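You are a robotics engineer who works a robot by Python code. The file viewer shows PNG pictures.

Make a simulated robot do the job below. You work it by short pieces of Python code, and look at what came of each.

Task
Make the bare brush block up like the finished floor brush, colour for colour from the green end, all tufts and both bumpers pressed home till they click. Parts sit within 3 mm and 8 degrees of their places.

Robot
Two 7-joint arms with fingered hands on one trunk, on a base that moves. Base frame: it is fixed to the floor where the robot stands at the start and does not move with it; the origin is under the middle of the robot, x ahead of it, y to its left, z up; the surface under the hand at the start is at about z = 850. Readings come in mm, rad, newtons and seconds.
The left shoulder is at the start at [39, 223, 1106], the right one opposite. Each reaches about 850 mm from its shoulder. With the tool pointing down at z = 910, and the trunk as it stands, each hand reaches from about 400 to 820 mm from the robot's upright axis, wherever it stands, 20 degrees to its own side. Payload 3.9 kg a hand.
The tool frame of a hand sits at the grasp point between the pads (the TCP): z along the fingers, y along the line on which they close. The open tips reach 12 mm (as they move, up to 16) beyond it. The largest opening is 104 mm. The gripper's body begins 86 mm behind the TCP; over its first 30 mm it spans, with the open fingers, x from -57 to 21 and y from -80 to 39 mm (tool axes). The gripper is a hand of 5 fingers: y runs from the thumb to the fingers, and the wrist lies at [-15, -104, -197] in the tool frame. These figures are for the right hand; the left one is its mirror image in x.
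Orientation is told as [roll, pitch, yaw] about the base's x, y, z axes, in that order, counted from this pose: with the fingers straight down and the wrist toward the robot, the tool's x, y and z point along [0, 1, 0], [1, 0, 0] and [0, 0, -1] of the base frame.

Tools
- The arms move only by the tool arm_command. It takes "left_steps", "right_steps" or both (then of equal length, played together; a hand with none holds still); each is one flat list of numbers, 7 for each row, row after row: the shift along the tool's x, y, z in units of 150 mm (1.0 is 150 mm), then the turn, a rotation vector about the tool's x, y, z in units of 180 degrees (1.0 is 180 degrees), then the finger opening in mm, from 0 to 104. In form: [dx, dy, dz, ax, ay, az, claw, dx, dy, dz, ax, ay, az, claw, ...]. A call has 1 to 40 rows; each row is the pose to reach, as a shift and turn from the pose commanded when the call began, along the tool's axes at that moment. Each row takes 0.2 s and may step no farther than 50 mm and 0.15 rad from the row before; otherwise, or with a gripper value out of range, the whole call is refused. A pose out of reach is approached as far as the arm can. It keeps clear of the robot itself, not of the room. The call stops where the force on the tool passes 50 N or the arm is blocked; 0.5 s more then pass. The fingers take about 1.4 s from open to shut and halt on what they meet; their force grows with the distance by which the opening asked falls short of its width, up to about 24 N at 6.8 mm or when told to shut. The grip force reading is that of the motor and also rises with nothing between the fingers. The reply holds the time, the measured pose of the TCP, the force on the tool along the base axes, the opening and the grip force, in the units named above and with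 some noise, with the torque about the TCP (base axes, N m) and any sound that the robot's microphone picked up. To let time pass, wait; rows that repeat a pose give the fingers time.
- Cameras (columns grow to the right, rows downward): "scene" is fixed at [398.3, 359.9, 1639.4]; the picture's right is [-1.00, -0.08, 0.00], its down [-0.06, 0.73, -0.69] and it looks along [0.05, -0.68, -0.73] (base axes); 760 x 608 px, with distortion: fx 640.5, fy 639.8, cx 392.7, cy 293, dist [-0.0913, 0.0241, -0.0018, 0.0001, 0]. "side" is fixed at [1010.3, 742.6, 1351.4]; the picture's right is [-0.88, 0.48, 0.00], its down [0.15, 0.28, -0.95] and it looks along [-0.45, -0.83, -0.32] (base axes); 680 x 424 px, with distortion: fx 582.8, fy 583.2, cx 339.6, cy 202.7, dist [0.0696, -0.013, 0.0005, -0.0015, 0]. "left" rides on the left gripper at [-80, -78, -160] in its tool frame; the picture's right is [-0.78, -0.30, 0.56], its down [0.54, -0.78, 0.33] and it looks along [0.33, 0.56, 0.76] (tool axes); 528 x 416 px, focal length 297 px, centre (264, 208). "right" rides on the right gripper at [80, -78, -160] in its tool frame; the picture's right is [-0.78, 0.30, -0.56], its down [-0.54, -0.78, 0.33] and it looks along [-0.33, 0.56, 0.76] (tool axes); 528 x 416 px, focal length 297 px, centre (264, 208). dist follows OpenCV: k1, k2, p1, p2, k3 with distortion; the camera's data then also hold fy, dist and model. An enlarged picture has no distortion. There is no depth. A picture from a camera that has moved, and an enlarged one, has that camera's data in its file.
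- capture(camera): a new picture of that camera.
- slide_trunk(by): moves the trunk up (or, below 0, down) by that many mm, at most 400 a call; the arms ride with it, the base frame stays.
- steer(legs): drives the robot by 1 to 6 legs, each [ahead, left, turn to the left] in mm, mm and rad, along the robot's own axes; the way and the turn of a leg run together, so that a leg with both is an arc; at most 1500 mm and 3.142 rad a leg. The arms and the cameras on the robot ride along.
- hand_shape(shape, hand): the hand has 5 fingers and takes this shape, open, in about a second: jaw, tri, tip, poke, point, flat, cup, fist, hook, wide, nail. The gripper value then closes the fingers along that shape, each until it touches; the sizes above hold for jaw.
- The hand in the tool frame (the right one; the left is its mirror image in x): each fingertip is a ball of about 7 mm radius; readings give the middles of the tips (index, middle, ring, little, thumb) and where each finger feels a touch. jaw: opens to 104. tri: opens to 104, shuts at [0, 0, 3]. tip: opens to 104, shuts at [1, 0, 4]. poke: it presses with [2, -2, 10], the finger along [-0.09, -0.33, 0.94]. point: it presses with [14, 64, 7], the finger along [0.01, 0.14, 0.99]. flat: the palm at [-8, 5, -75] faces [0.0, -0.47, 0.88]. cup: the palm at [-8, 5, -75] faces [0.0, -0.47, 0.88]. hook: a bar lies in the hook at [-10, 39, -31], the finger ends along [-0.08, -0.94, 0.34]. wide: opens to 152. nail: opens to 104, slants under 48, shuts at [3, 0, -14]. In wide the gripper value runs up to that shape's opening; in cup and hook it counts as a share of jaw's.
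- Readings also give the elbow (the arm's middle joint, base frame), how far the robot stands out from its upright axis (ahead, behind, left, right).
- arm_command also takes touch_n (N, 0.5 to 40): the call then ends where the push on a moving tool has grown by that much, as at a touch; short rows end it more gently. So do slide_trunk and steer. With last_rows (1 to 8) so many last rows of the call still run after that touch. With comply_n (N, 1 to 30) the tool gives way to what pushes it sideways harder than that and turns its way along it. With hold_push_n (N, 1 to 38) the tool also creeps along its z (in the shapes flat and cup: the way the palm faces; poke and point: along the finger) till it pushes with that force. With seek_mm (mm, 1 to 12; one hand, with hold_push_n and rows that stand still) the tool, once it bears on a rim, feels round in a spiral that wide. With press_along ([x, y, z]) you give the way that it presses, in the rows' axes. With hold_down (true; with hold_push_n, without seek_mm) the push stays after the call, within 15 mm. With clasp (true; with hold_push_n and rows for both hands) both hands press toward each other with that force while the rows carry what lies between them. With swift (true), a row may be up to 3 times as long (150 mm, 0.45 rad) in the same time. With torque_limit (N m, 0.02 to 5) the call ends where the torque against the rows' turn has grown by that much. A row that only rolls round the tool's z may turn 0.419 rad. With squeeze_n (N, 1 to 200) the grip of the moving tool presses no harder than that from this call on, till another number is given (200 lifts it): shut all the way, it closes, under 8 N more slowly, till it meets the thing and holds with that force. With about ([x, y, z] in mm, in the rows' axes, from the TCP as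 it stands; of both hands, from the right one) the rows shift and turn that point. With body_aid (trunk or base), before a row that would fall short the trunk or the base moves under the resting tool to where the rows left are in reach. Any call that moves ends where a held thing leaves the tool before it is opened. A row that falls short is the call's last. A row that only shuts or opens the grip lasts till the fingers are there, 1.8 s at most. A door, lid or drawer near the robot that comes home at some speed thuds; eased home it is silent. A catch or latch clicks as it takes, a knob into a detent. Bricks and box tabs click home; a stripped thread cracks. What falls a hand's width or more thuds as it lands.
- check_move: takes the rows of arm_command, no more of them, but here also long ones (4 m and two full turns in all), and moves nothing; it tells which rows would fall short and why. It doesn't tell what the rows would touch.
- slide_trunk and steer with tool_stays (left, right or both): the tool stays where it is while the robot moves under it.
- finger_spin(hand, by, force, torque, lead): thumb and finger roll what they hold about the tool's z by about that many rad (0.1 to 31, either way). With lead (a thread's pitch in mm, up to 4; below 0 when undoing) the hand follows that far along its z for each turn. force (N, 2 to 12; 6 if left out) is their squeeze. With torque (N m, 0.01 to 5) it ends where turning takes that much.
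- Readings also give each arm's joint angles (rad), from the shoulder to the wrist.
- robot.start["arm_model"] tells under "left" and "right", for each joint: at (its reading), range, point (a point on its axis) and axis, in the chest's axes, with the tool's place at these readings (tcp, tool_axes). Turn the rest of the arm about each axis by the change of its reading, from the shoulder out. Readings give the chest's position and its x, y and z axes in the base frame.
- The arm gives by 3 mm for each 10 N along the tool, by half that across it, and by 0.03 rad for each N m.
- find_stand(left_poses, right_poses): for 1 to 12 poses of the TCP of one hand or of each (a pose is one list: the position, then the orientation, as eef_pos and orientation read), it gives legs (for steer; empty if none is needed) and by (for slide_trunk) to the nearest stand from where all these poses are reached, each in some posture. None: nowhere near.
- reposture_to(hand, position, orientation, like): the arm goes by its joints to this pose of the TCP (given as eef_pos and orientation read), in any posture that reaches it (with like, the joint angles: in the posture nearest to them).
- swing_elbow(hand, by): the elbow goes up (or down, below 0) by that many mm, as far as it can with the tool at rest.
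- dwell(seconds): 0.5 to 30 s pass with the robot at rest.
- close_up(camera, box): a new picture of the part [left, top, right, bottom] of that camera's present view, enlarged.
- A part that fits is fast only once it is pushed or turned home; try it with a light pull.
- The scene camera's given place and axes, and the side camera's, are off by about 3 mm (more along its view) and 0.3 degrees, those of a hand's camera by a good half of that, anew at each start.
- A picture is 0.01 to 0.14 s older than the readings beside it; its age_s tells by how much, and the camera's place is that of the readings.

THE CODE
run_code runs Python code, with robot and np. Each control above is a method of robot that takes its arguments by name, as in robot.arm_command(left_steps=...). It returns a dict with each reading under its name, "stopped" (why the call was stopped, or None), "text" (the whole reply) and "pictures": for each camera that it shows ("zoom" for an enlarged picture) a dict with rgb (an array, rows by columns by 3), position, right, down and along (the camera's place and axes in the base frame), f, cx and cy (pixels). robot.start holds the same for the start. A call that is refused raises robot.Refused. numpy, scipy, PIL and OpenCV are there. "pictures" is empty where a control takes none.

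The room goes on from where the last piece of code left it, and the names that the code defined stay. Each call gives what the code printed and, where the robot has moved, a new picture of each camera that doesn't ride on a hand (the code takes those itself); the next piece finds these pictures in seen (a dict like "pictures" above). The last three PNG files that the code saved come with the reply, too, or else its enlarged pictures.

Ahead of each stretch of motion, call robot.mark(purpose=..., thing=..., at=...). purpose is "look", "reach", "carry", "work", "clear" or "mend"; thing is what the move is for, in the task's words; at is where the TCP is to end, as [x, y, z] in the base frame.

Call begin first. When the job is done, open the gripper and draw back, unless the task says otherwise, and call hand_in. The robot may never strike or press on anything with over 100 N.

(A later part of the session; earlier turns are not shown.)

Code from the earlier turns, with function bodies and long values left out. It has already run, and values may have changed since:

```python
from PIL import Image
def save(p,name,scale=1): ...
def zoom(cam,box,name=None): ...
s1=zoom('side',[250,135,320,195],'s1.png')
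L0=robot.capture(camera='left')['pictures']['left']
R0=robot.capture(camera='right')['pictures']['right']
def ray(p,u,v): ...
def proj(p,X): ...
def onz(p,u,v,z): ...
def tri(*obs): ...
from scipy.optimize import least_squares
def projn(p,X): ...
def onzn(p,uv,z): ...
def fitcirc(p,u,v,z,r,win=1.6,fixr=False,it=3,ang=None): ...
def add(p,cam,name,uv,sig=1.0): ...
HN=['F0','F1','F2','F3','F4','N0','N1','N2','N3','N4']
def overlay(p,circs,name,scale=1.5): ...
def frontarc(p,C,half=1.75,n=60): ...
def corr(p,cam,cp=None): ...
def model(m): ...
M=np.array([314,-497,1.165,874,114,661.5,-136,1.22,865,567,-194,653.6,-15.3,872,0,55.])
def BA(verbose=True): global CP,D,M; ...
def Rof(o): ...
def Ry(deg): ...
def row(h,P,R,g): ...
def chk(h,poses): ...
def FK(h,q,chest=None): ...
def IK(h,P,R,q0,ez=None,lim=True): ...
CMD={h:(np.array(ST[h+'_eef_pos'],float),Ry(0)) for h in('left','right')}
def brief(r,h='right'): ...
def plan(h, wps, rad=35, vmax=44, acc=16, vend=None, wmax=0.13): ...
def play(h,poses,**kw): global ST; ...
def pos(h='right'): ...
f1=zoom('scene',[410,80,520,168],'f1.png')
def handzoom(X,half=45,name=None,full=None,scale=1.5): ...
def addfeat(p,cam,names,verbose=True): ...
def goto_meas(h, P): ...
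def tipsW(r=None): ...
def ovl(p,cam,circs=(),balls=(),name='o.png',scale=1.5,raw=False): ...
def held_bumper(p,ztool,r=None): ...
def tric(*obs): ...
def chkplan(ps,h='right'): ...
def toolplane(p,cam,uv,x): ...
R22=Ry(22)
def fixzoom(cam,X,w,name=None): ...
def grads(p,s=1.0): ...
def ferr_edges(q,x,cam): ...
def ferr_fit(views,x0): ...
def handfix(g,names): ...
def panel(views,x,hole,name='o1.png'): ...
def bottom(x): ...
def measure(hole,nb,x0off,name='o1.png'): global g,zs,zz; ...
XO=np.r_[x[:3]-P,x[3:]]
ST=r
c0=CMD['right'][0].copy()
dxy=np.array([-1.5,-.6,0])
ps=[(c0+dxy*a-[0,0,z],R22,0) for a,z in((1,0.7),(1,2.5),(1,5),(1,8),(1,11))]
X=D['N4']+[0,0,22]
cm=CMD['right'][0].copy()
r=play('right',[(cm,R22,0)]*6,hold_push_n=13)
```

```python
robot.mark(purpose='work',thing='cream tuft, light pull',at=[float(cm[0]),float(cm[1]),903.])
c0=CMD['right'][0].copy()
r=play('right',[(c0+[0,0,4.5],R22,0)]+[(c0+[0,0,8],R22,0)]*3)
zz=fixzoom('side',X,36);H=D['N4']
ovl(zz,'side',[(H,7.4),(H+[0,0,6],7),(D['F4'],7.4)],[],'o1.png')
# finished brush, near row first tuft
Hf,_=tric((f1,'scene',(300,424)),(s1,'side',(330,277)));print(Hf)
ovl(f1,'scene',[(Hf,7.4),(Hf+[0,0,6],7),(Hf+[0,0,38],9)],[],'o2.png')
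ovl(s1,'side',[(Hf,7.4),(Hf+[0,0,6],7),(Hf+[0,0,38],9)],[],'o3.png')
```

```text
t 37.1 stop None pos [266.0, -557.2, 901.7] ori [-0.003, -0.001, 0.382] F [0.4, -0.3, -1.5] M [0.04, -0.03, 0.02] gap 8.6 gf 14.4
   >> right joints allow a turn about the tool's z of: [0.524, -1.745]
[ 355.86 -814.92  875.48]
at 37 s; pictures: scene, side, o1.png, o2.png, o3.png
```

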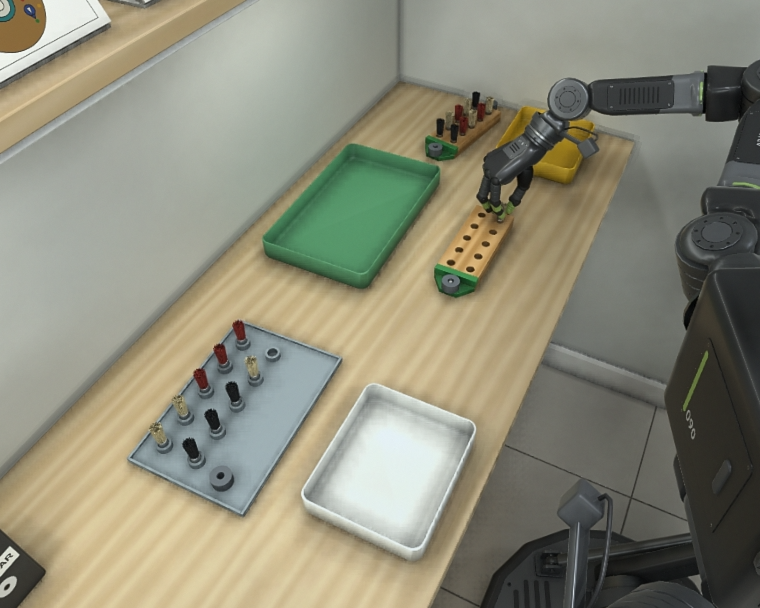

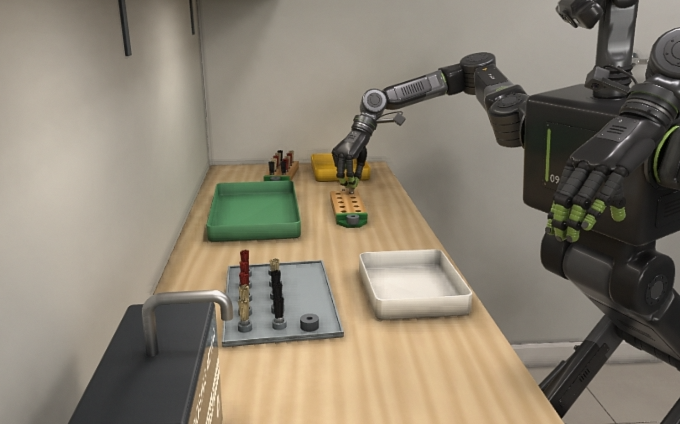

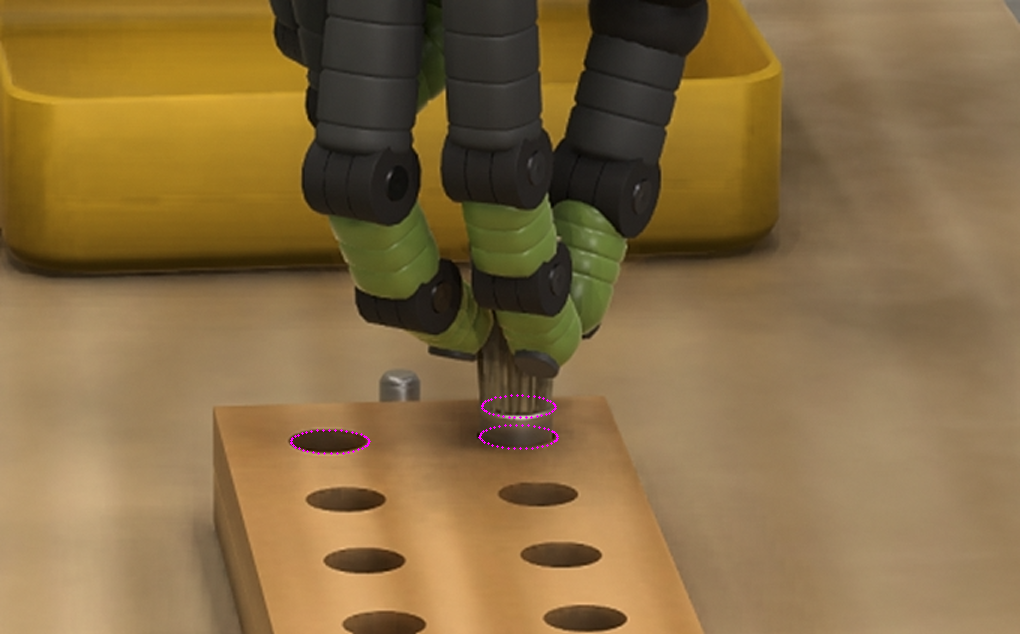

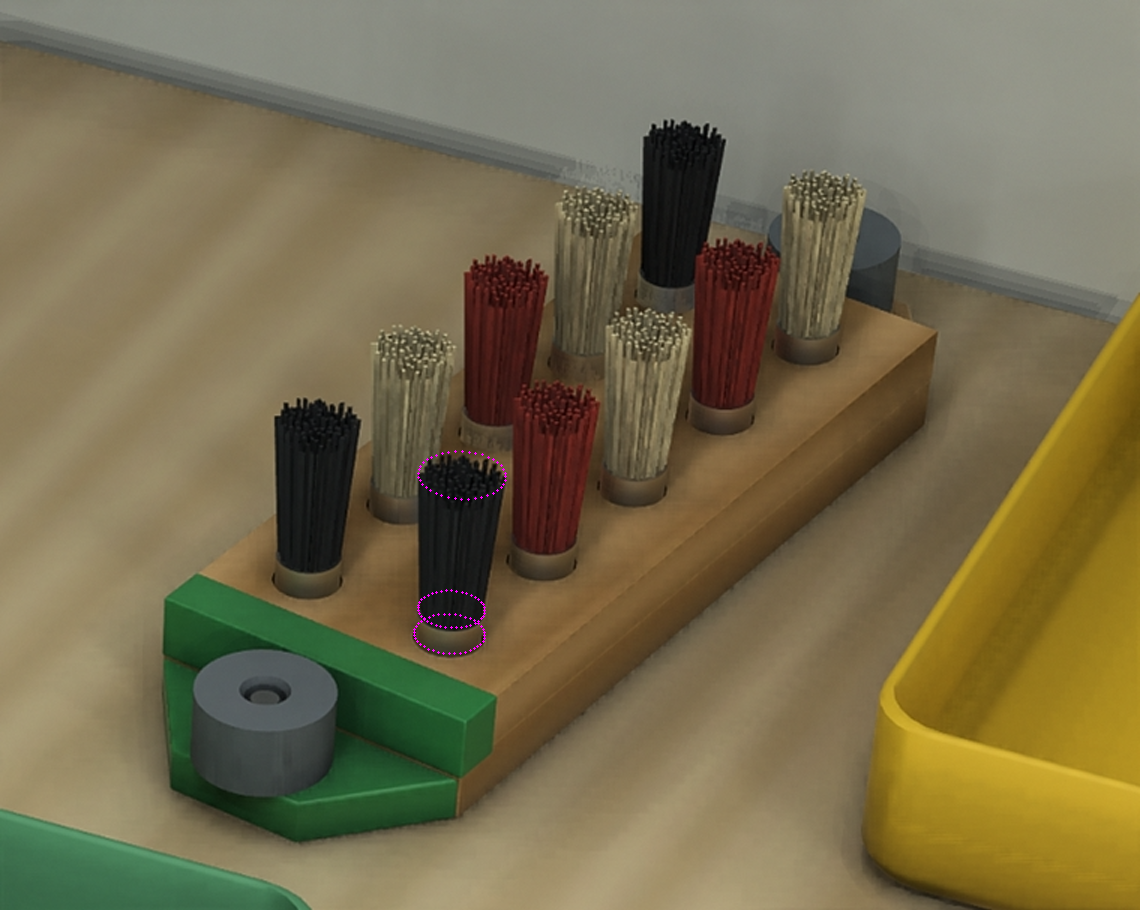

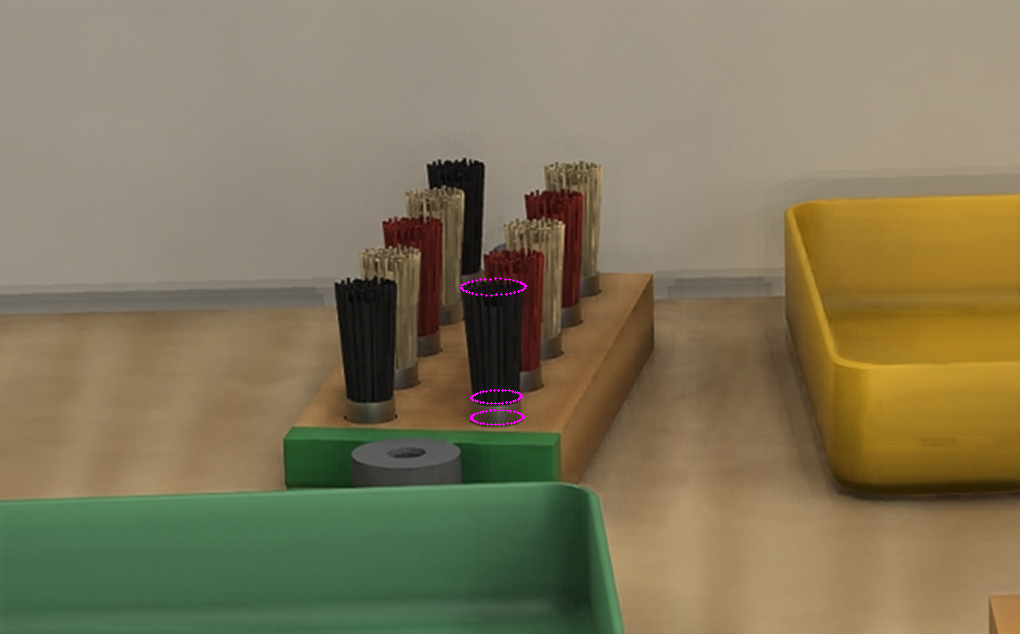

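```python
CMD['right']=(np.array([cm[0],cm[1],902.6]),R22)
def fl(v): return [float(round(a,1)) for a in v]
def release(thing,R=None,g=26):
    c0,Rr=CMD['right'];robot.mark(purpose='clear',thing=thing,at=fl([c0[0],c0[1],930]))
    return play('right',[(c0.copy(),Rr,g)])
def reach_tuft(n,thing):
    c0=CMD['right'][0].copy()
    T=D[n]-R22[:,1]*0.7;T[2]=898
    robot.mark(purpose='reach',thing=thing,at=fl(T))
    ps=plan('right',[([c0[0],c0[1],950],R22,26),([T[0],T[1],950],R22,30),(T,R22,30)],rad=[26,28])
    s=chkplan(ps);print(len(ps),s)
    if 'every row' not in s: return False
    r=play('right',ps);print(T,r['right_elbow'])
    return not r['stopped']
def look_tuft(n,name='o1.png'):
    g=handzoom(pos()-[0,0,18],60);q=corr(g,'right')
    C=D[n];uv=projn(q,C)[0]
    a=np.arctan2(*(q['position']-C)[1::-1])
    c,r_,e=fitcirc(q,*projn(q,C-[0,0,9])[0],C[2]-9.3,11.5,win=3.5,fixr=True,ang=a+np.linspace(-1.2,1.0,50))
    W0=onzn(q,c,C[2]-9.3)[0]
    c,r_,e=fitcirc(q,*projn(q,[W0[0],W0[1],C[2]])[0],C[2],11.5,win=1.6,fixr=True,ang=a+np.linspace(-1.4,.9,50))
    W=onzn(q,c,C[2])[0];off=R22.T@(W-pos())
    print('socket in tool',off,'base-ring',R22.T@(W0-pos()),e)
    ovl(g,'right',[(W,11.5),(W-[0,0,9.3],11.5),(W+[0,0,40],9)],[],name,scale=1.2)
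    return off
release('cream tuft')
if reach_tuft('TF0','red tuft'): off=look_tuft('TF0')
```

```text
t 38.7 stop None pos [266.0, -557.9, 901.3] ori [-0.003, 0.001, 0.38] F [0.5, 0.5, -0.2] M [0.01, -0.01, 0.01] gap 26.8 gf 0.1
   >> right joints allow a turn about the tool's z of: [0.524, -1.745]
18 every row is in reach
t 43.5 stop None pos [677.6, -248.8, 898.0] ori [-0.002, 0.003, 0.382] F [0.3, -0.1, -0.1] M [-0.04, -0.02, 0.0] gap 30.6 gf 0.1
   >> right joints allow a turn about the tool's z of: [1.92, -0.698]
[ 678.84 -249.5   898.  ] [307.2, -395.4, 1020.1]
socket in tool [-1.65  1.81 31.44] base-ring [-1.38  1.55 40.74] 0.022952407265522057
at 43 s; pictures: scene, side, o1.png
```

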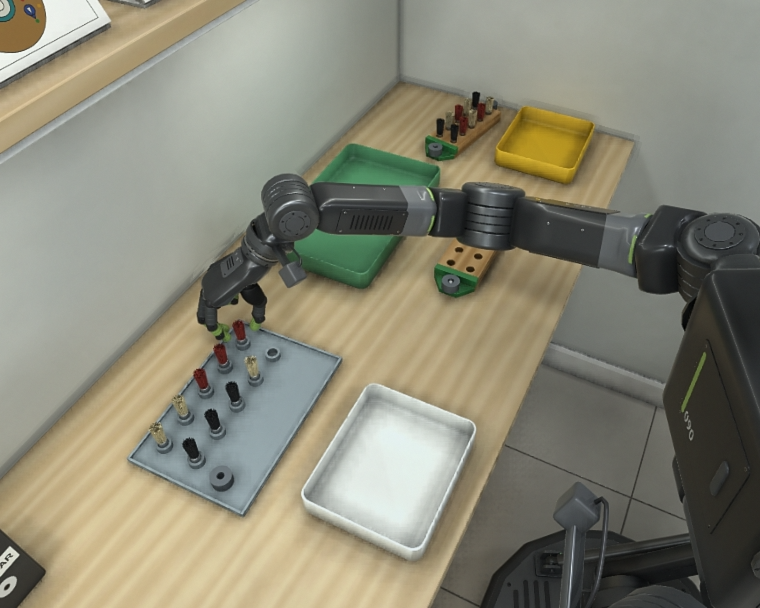

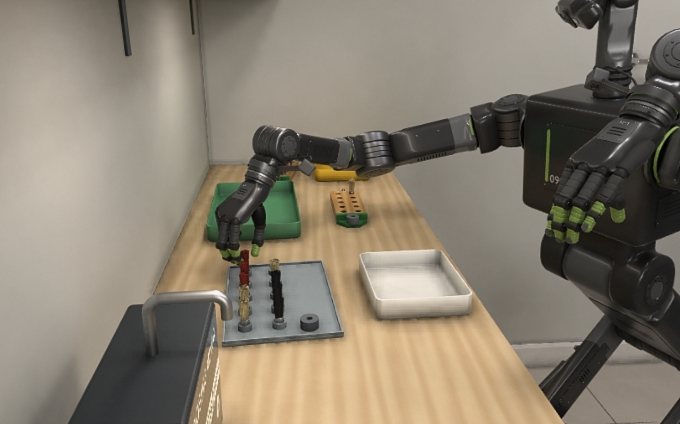

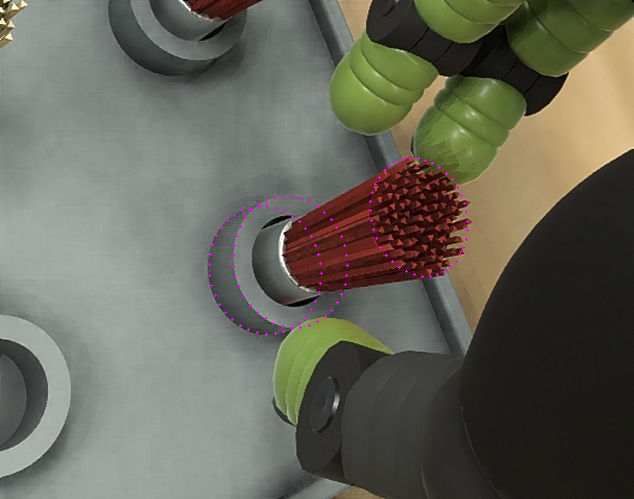

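```python
def grip(off):
    c0=CMD['right'][0].copy()
    d=np.array([off[0],off[1]-1.3,0]);d[np.abs(d)<.6]=0
    T=c0+R22@d
    r=play('right',[(T,R22,24),(T,R22,0)],squeeze_n=14);print(r['right_fingertips'])
    return 5<r['right_finger_gap']<14
def carry(hole,thing,bias=(0,0)):
    c0=CMD['right'][0].copy()
    T=D[hole]-R22[:,1]*1.0;T[:2]+=bias;T[2]=919
    robot.mark(purpose='carry',thing=thing,at=fl([T[0],T[1],902]))
    ps=plan('right',[([c0[0],c0[1],962],R22,0),([T[0],T[1],962],R22,0),(T,R22,0)],rad=[35,24])
    s=chkplan(ps);print(len(ps),s)
    if 'every row' not in s: return False
    r=play('right',ps);print(T,r['right_elbow'])
    return not r['stopped']
FILLED={'N4'}
def update_block(names,show=None):
    global M,D
    X=np.mean([D[n] for n in HN],0)
    a=zoom('scene',[420,197,530,302]);b=zoom('side',[318,178,388,232]);obs=[]
    for p,cam in((a,'scene'),(b,'side')):
        q=corr(p,cam)
        for n in names:
            C,rr=(D[n],7.4) if n!='P0' else (D[n]+[0,0,2.45],15)
            if n=='P0' and cam=='side': continue
            c,r_,e=fitcirc(q,*projn(q,C)[0],C[2],rr,win=2.2)
            if e<.2 and abs(r_-rr)<.2: obs.append((q,n,c,cam))
    def res(z):
        m=M.copy();m[:3]+=z*[1,1,.01];Dm=model(m)
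        return np.r_[np.concatenate([projn(q,Dm[n]+([0,0,2.45] if n=='P0' else 0))[0]-c for q,n,c,_ in obs]),z*.05]
    o=least_squares(res,np.zeros(3),loss='soft_l1',f_scale=.5)
    M[:3]+=o.x*[1,1,.01];D=model(M)
    print('block moved',o.x,[(n,c[:2]) for _,n,_,c in obs],'rms',round(o.fun.std(),2),'total',M[:2]-M0[:2],np.degrees(M[2]-M0[2]))
    if show: ovl(a,'scene',[(D[n],7.4) for n in HN]+[(D['P0']+[0,0,2.45],15)],[],show,scale=1)
M0=M.copy()
if grip(off) and carry('N3','red tuft'):
    update_block(['N0','N1','N2','F0','F1','F2','F3','P0'])
    x,e=measure('N3',['N2'],np.array([1,0,-22,0,0.]))
```

```text
t 45.1 stop None pos [678.4, -251.4, 897.6] ori [-0.002, 0.003, 0.382] F [0.8, 0.2, -0.6] M [0.01, -0.01, -0.02] gap 9.8 gf 9.9
   >> right joints allow a turn about the tool's z of: [1.92, -0.698]
[[9.6, 9.1, 3.8], [-8.9, 8.7, 4.0], [-25.3, -6.7, -58.4], [-36.3, -7.5, -63.7], [0.1, -13.6, 3.2]]
18 every row is in reach
t 49.9 stop None pos [281.1, -525.3, 919.0] ori [-0.002, 0.001, 0.382] F [0.0, -0.2, -0.4] M [-0.04, 0.0, -0.03] gap 7.4 gf 14.6
   >> right joints allow a turn about the tool's z of: [0.524, -1.745]
[ 281.37 -526.04  919.  ] [-95.2, -509.7, 1184.8]
block moved [ 0.01 -0.33  0.62] [('N0', 'sc'), ('N1', 'sc'), ('N2', 'sc'), ('F0', 'sc'), ('F1', 'sc'), ('F2', 'sc'), ('F3', 'sc'), ('P0', 'sc'), ('N0', 'si'), ('N1', 'si'), ('N2', 'si'), ('F0', 'si'), ('F1', 'si'), ('F2', 'si'), ('F3', 'si')] rms 0.17 total [ 0.01 -0.33] 0.35524193976245044
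hand cam shift [[0.77, 0.95, 0.0]]
fit -5.18 in hand [ -0.38   0.54 -22.87] bottom-hole [-2.3   0.9   3.64] tilt [1.75 1.69]
at 50 s; pictures: scene, side, o1.png
```

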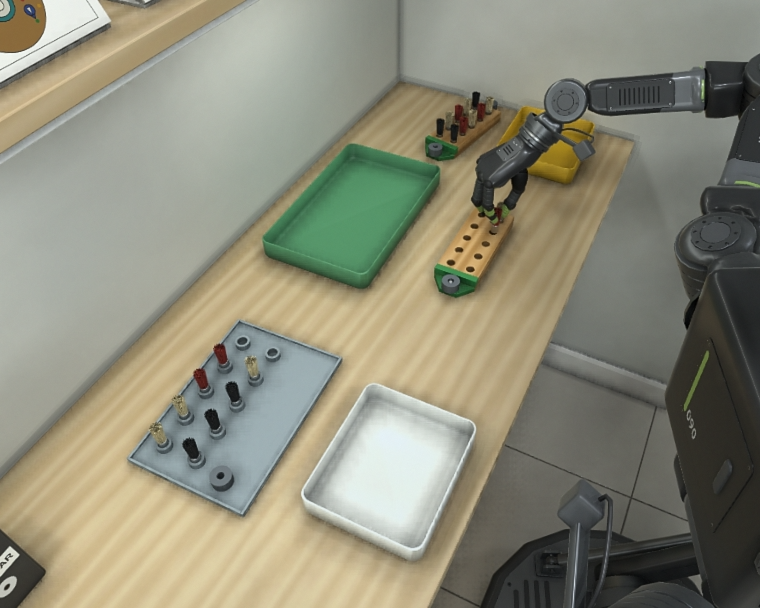

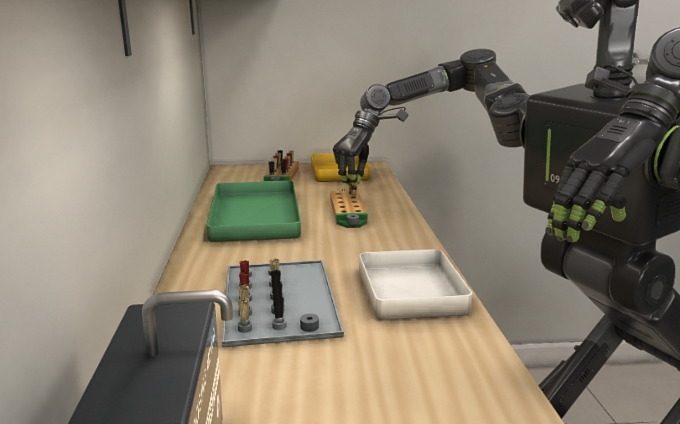

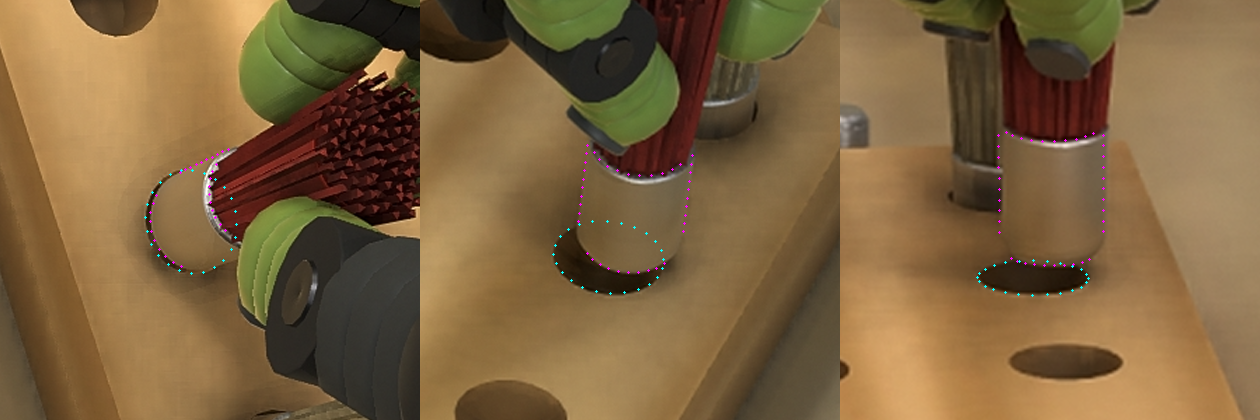

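```python
HIST=[]
def nudge(d,hole,nb):
    global x,e
    c0=CMD['right'][0].copy();e0=e.copy();p0=pos();x0=x.copy()
    r=play('right',[(c0+np.array(d)*a,R22,0) for a in(.7,1)])
    x,e=measure(hole,nb,np.r_[x[:3]-p0,x[3:]])
    print('cmd',d,'read',pos()-p0,'bottom',e-e0,'top',x[:3]-x0[:3],r['right_elbow']);HIST.append((d,pos()-p0,e-e0))
nudge([1.6,-.8,-2],'N3',['N2'])
```

```text
t 50.5 stop None pos [282.7, -526.2, 917.2] ori [-0.002, 0.001, 0.382] F [0.9, 0.1, 0.4] M [-0.02, 0.0, -0.02] gap 7.4 gf 14.2
   >> right joints allow a turn about the tool's z of: [0.524, -1.745]
hand cam shift [[-0.3, -1.31, 0.0]]
fit -5.25 in hand [ -0.23   0.7  -22.87] bottom-hole [-0.5   0.25  1.84] tilt [1.59 1.39]
cmd [1.6, -0.8, -2] read [ 1.6 -0.9 -1.8] bottom [ 1.8  -0.64 -1.8 ] top [ 1.75 -0.74 -1.8 ] [-98.1, -513.3, 1185.9]
at 50 s; pictures: scene, side, o1.png
```

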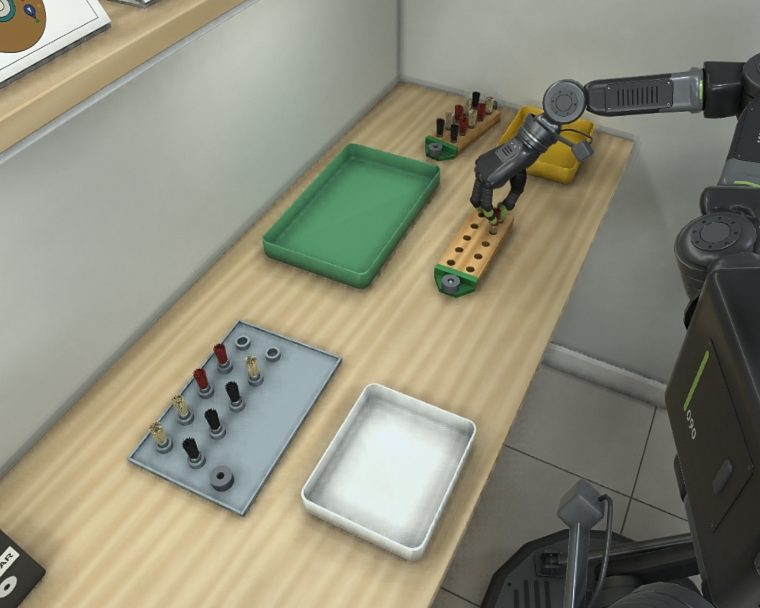

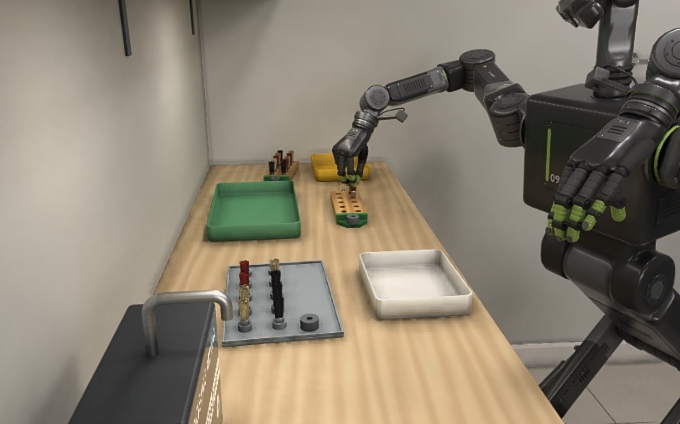

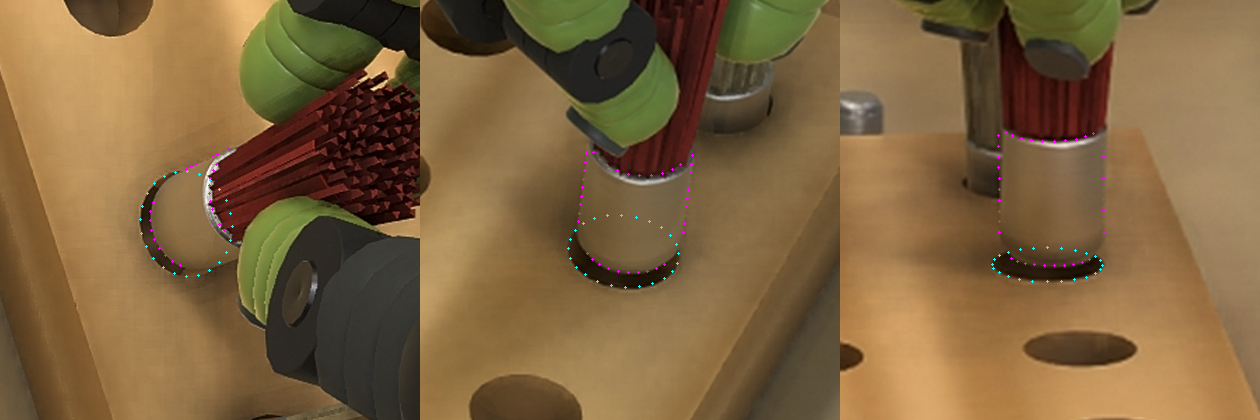

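```python
def insert(hole,thing,e,push=13):
    c0=CMD['right'][0].copy();dxy=np.array([-e[0],-e[1],0]);h=e[2]
    zs_=[max(h-1.8,.6),h+.8,h+4,h+7.5,h+9.5]
    ps=[(c0+dxy-[0,0,z],R22,0) for z in zs_]
    r=play('right',ps,touch_n=3)
    if r['stopped']: return False
    cm=ps[-1][0].copy();CMD['right']=(cm,R22)
    return press(hole,thing,push)
def press(hole,thing,push=13):
    cm=CMD['right'][0].copy()
    robot.mark(purpose='work',thing=thing+', press home and try with a light pull',at=fl(cm-[0,0,2.5]))
    r=play('right',[(cm,R22,0)]*6,hold_push_n=push)
    CMD['right']=(np.array([cm[0],cm[1],r['right_eef_pos'][2]-r['right_force'][2]/2.0]),R22)
    if 'snap' not in r['text']: return False
    up=r['right_force'][2]/1.7+.6;c0=CMD['right'][0].copy()
    r=play('right',[(c0+[0,0,up*.6],R22,0)]+[(c0+[0,0,up],R22,0)]*2)
    CMD['right']=(np.array([cm[0],cm[1],r['right_eef_pos'][2]+.4]),R22)
    FILLED.add(hole);return True
def seat_pic(hole,name='o2.png'):
    H=D[hole];ims=[]
    for cam,w in(('scene',30),('side',26)):
        p=fixzoom(cam,H+[0,0,12],w);ovl(p,cam,[(H,7.4),(H+[0,0,6],7)],[],'_t.png',scale=.8);ims.append(np.array(Image.open('_t.png')))
    hmax=max(i.shape[0] for i in ims)
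    Image.fromarray(np.hstack([np.pad(i,((0,hmax-i.shape[0]),(0,0),(0,0))) for i in ims])).save(name)
    import os;os.remove('_t.png')
ok=insert('N3','red tuft',e);print(ok);seat_pic('N3')
```

```text
t 51.8 stop None pos [283.1, -525.7, 905.3] ori [-0.001, -0.002, 0.381] F [0.1, -0.3, 0.1] M [0.0, -0.02, 0.02] gap 6.8 gf 13.6
   >> right joints allow a turn about the tool's z of: [0.524, -1.745]
t 53.2 stop None pos [283.8, -528.1, 902.5] ori [-0.008, -0.007, 0.38] F [-0.6, -2.2, 12.8] M [-0.01, 0.0, 0.03] gap 7.7 gf 14.0
   >> right joints allow a turn about the tool's z of: [0.349, -1.92]
   >> heard: snap
t 54.1 stop None pos [282.4, -527.0, 902.9] ori [-0.003, -0.003, 0.381] F [-0.5, -0.7, 0.3] M [0.0, 0.03, 0.0] gap 7.0 gf 13.9
   >> right joints allow a turn about the tool's z of: [0.524, -1.92]
True
at 54 s; pictures: scene, side, o2.png
```

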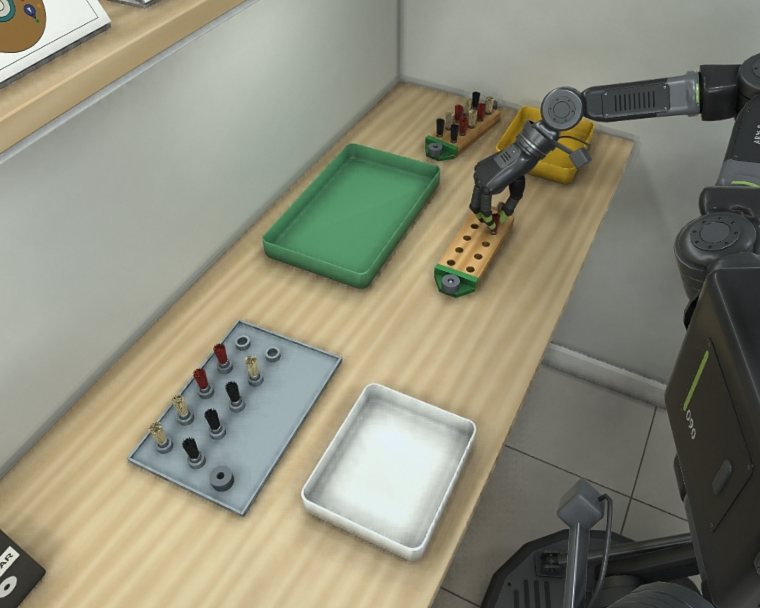

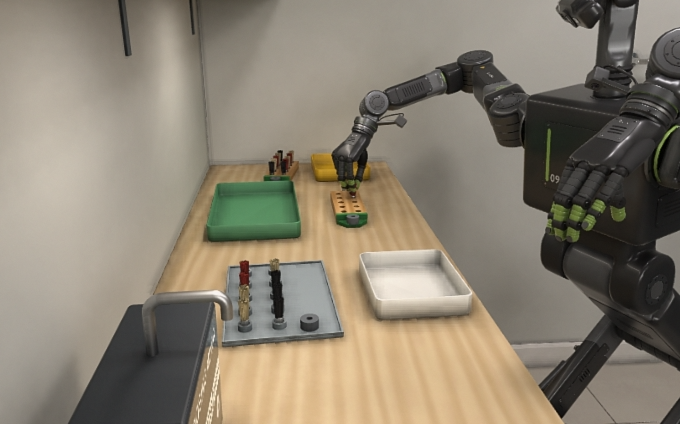

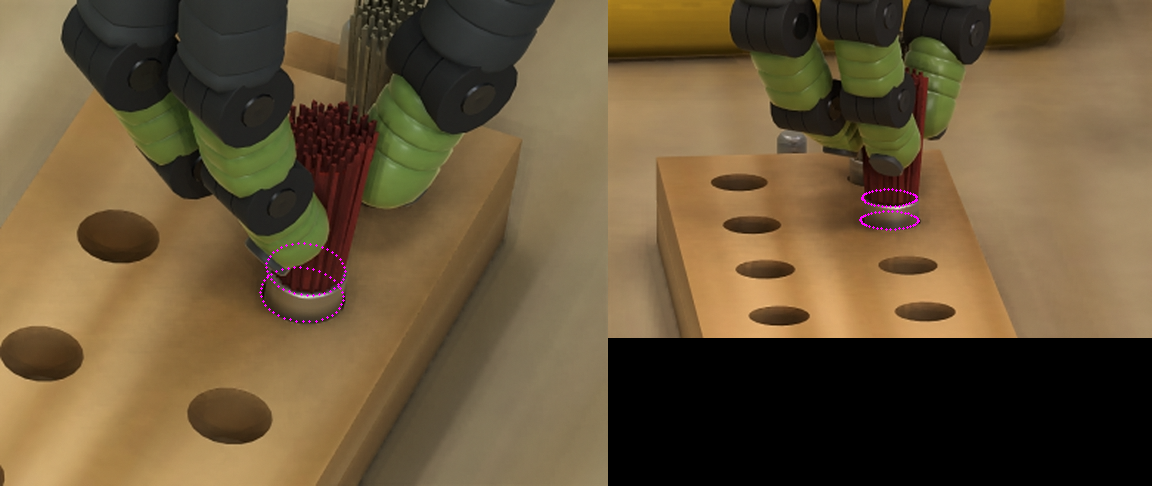

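```python
Rs=Rof(robot.start['right_orientation']);A_T=Rs.T@np.stack([R0['right'],R0['down'],R0['along']],1)
Ls=Rof(robot.start['left_orientation']);A_L=Ls.T@np.stack([L0['right'],L0['down'],L0['along']],1)
A_L=np.diag([-1,1,1])@A_L@np.diag([-1,1,1]);print(A_T*100,A_L*100)
U,_,Vt=np.linalg.svd(A_T+A_L);A_T=U@Vt
def from_reading(g):
    q=dict(g);Rt=Rof(ST['right_orientation']);q['position']=pos()+Rt@np.array([80,-78,-160.])
    q['right'],q['down'],q['along']=(Rt@A_T).T;return q
def look_tuft(n,name='o1.png'):
    g=from_reading(handzoom(pos()-[0,0,18],60));q=corr(g,'right')
    C=D[n];a=np.arctan2(*(q['position']-C)[1::-1])
    c,r_,e=fitcirc(q,*projn(q,C-[0,0,9.3])[0],C[2]-9.3,11.5,win=3.5,fixr=True,ang=a+np.linspace(-1.2,1.0,50))
    W0=onzn(q,c,C[2]-9.3)[0]
    c,r_,e=fitcirc(q,*projn(q,[W0[0],W0[1],C[2]])[0],C[2],11.5,win=1.6,fixr=True,ang=a+np.linspace(-1.4,.9,50))
    W=onzn(q,c,C[2])[0];off=R22.T@(W-pos());off2=R22.T@(C-pos())
    print('socket in tool: camera',off,'reading',off2,round(e,2))
    ovl(g,'right',[(W,11.5),(W-[0,0,9.3],11.5),(W+[0,0,40],9)],[],name,scale=1)
    return (off+off2)/2 if np.linalg.norm(off-off2)<2.5 else None
def grip(off):
    c0=CMD['right'][0].copy()
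    d=np.array([off[0],off[1]-.5,0]);d[np.abs(d)<.8]=0
    T=c0+R22@d*.8
    r=play('right',[(T,R22,24),(T,R22,0)],squeeze_n=14);print(r['right_fingertips'])
    return 5<r['right_finger_gap']<14
def press(hole,thing,push=13):
    cm=CMD['right'][0].copy()
    robot.mark(purpose='work',thing=thing+', press home and try with a light pull',at=fl(cm-[0,0,2.5]))
    r=play('right',[(cm,R22,0)]*6,hold_push_n=push)
    CMD['right']=(np.array([cm[0],cm[1],r['right_eef_pos'][2]-r['right_force'][2]/2.0]),R22)
    if 'snap' not in r['text']: return False
    up=r['right_force'][2]/1.7+1.5;c0=CMD['right'][0].copy()
    r=play('right',[(c0+[0,0,up*.6],R22,0)]+[(c0+[0,0,up],R22,0)]*2)
    CMD['right']=(np.array([cm[0],cm[1],r['right_eef_pos'][2]+.5]),R22)
    FILLED.add(hole);return True
def fetch(src,hole,thing,last,vis,nb,bias=(1.,0)):
    global x,e
    release(last)
    if not reach_tuft(src,thing): return False
    off=look_tuft(src,'o0.png')
    if off is None or not grip(off) or not carry(hole,thing,bias): return False
    update_block(vis)
    x,e=measure(hole,nb,np.array([0,0,-22.5,0,0.]));return True
print(fetch('TN1','N2','cream tuft','red tuft',['N0','N1','F0','F1','F2','F4','P0'],['N1']))
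```

```text
[[-77.6  -53.53 -33.36]
 [ 29.74 -77.69  55.48]
 [-55.63  33.14  76.21]] [[-77.59 -53.35 -33.67]
 [ 29.5  -77.86  55.4 ]
 [-55.77  33.05  76.14]]
t 55.7 stop None pos [281.9, -526.6, 903.3] ori [-0.003, -0.001, 0.381] F [0.1, 0.1, 0.7] M [0.05, 0.0, -0.01] gap 24.9 gf 0.1
   >> right joints allow a turn about the tool's z of: [0.524, -1.92]
18 every row is in reach
t 60.5 stop None pos [643.3, -183.2, 900.1] ori [-0.001, 0.002, 0.381] F [0.6, 0.4, -0.5] M [0.02, -0.03, -0.03] gap 27.7 gf 0.1
   >> right joints allow a turn about the tool's z of: [2.094, -1.222]
[ 644.28 -183.71  898.  ] [305.8, -386.1, 1005.5]
socket in tool: camera [ 6.81 -5.85 33.54] reading [-0.84  1.42 33.54] 1.47
False
at 61 s; pictures: scene, side, o0.png
```

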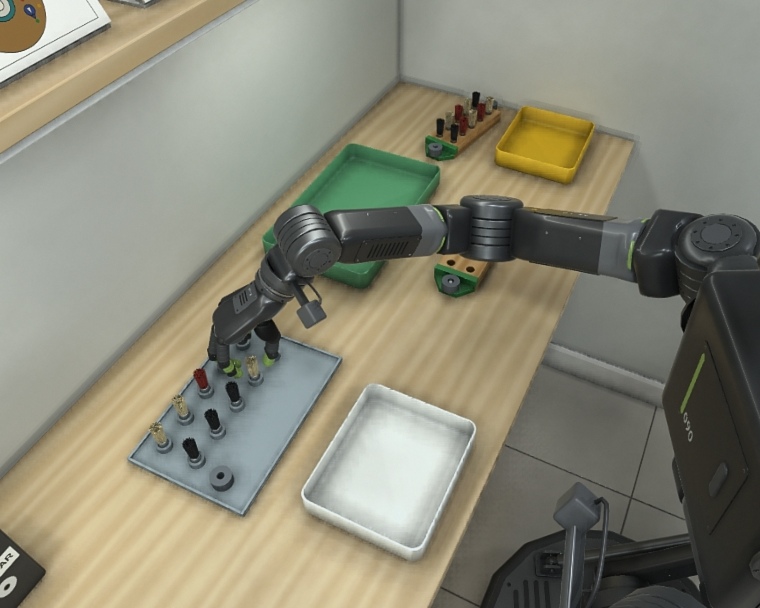

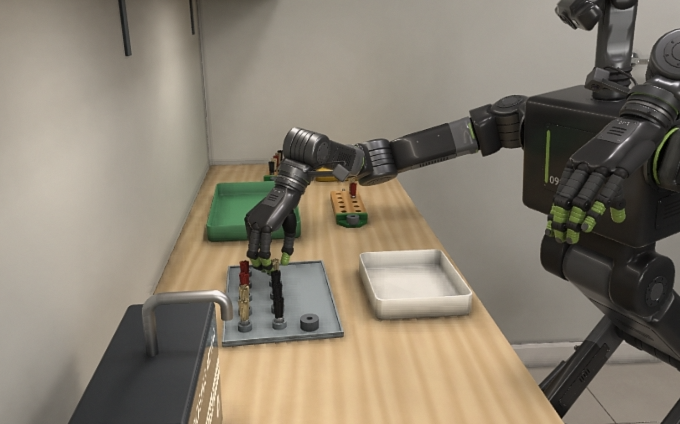

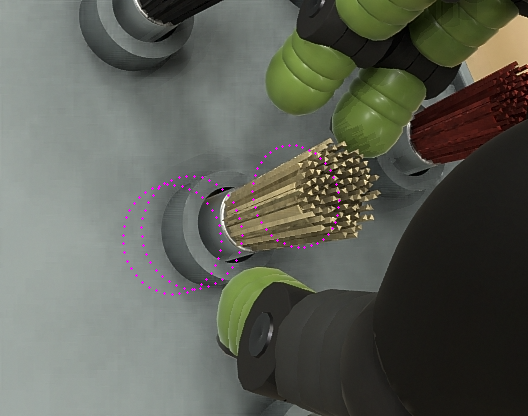

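```python
def look_tuft(n,name='o1.png'):
    g=from_reading(handzoom(pos()-[0,0,18],60));q=corr(g,'right')
    C=D[n];a=np.arctan2(*(q['position']-C)[1::-1]);best=[]
    for z,w in((0,1.6),(-9.3,1.6)):
        c,r_,e=fitcirc(q,*projn(q,C+[0,0,z])[0],C[2]+z,11.5,win=w,fixr=True,ang=a+np.linspace(-1.3,.9,50))
        W=onzn(q,c,C[2]+z)[0]-[0,0,z]
        if e<.3 and np.linalg.norm(W-C)<3: best.append(W)
    W=np.mean(best,0) if best else C
    off=R22.T@(W-pos());off2=R22.T@(C-pos())
    print('socket in tool: camera',off,len(best),'reading',off2)
    ovl(g,'right',[(W,11.5),(W-[0,0,9.3],11.5),(W+[0,0,40],9)],[],name,scale=1)
    o=(off+off2)/2
    return o if np.linalg.norm(o[:2])<3.5 else None
def grip(off):
    c0=CMD['right'][0].copy()
    d=np.array([off[0],off[1]-.5,off[2]-31.4]);d[np.abs(d)<.8]=0
    T=c0+R22@d*.8
    r=play('right',[(T,R22,24),(T,R22,0)],squeeze_n=14);print(r['right_fingertips'])
    CMD['right'][0][2]=r['right_eef_pos'][2]
    return 5<r['right_finger_gap']<14
off=look_tuft('TN1','o0.png')
if off is not None and grip(off) and carry('N2','cream tuft',(1.,0)):
    update_block(['N0','N1','F0','F1','F2','F4','P0'])
    x,e=measure('N2',['N1'],np.array([0,0,-22.5,0,0.]))
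```

```text
socket in tool: camera [-0.49 -0.54 33.54] 2 reading [-0.84  1.42 33.54]
t 62.0 stop None pos [644.1, -182.6, 896.8] ori [-0.001, 0.002, 0.381] F [-0.3, 1.0, -0.7] M [-0.01, 0.02, 0.0] gap 8.7 gf 13.8
   >> right joints allow a turn about the tool's z of: [2.094, -1.222]
[[9.0, 9.9, 3.6], [-8.9, 13.1, 4.4], [-25.6, -7.0, -58.5], [-36.3, -8.0, -64.0], [-0.3, -10.3, 2.8]]
17 every row is in reach
t 66.7 stop None pos [295.4, -492.1, 918.8] ori [-0.001, 0.001, 0.381] F [0.7, 0.1, 0.4] M [0.02, 0.04, 0.0] gap 7.7 gf 13.8
   >> right joints allow a turn about the tool's z of: [0.349, -1.92]
[ 296.59 -493.41  919.  ] [-85.8, -512.8, 1191.2]
block moved [-0.35  0.26 -0.4 ] [('N0', 'sc'), ('N1', 'sc'), ('F0', 'sc'), ('F1', 'sc'), ('F2', 'sc'), ('P0', 'sc'), ('N0', 'si'), ('N1', 'si'), ('F0', 'si'), ('F1', 'si'), ('F2', 'si'), ('F4', 'si')] rms 0.16 total [-0.34 -0.07] 0.12343580901391643
hand cam shift [[-0.13, -1.6, 0.0]]
fit -4.3 in hand [  2.68  -1.4  -21.48] bottom-hole [ 0.61 -1.44  4.87] tilt [4.07 2.08]
at 67 s; pictures: scene, side, o0.png, o1.png
```

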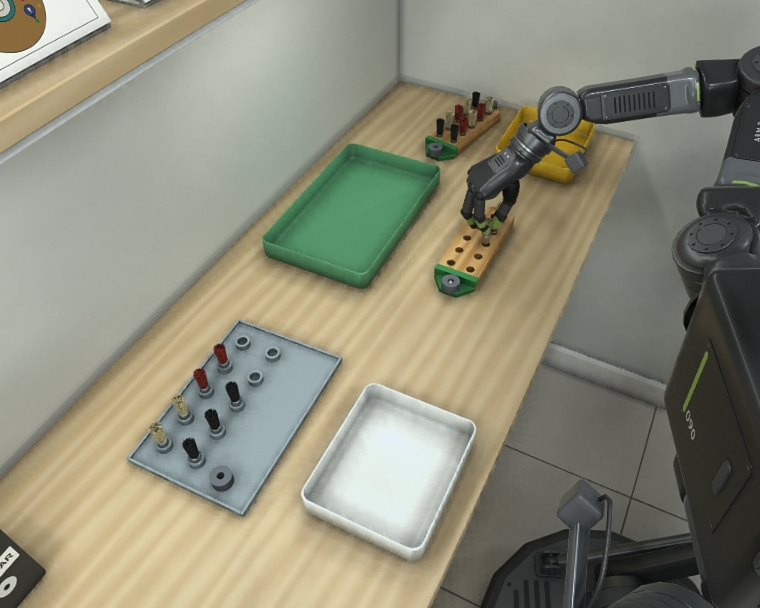

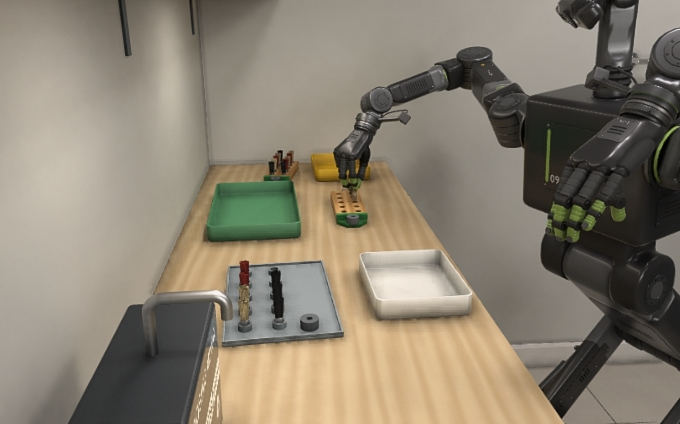

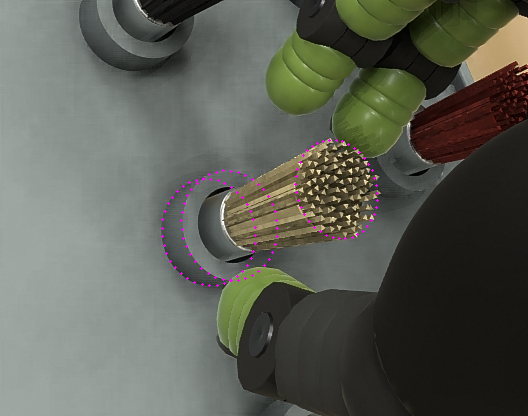

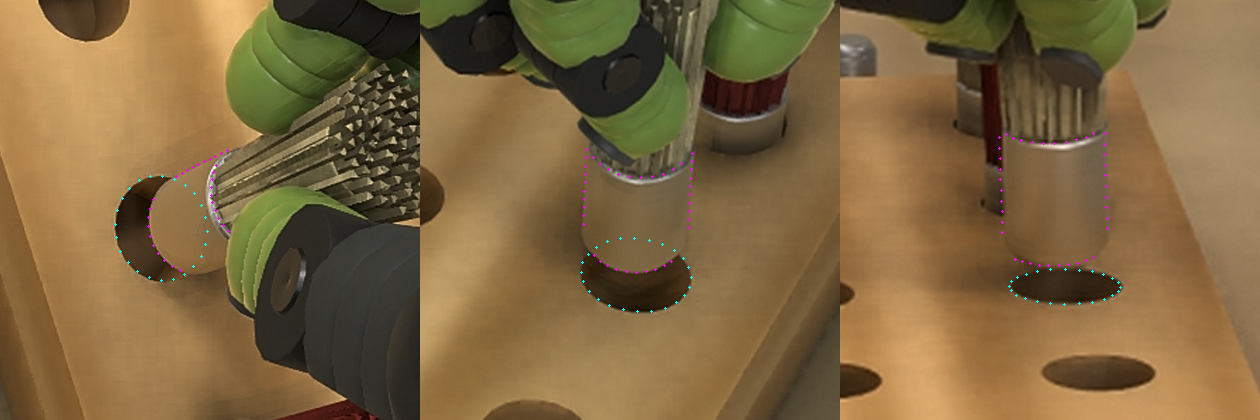

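```python
def eeff(): return e+np.r_[x[3:]/30*4,0]
ok=insert('N2','cream tuft',eeff());print(ok);seat_pic('N2')
```

```text
t 68.0 stop None pos [295.4, -491.2, 903.9] ori [-0.001, 0.001, 0.381] F [-0.2, -0.1, 0.2] M [-0.04, -0.02, 0.01] gap 7.7 gf 13.8
   >> right joints allow a turn about the tool's z of: [0.349, -1.92]
t 69.4 stop None pos [294.8, -490.0, 900.9] ori [-0.007, -0.007, 0.381] F [-4.0, -0.5, 14.2] M [-0.03, 0.04, -0.05] gap 8.7 gf 14.1
   >> right joints allow a turn about the tool's z of: [0.349, -2.094]
   >> heard: snap
t 70.2 stop None pos [295.5, -491.9, 902.5] ori [-0.001, 0.002, 0.382] F [0.2, 0.0, -1.9] M [0.0, -0.03, 0.02] gap 7.9 gf 14.3
   >> right joints allow a turn about the tool's z of: [0.349, -1.92]
True
at 70 s; pictures: scene, side, o2.png
```

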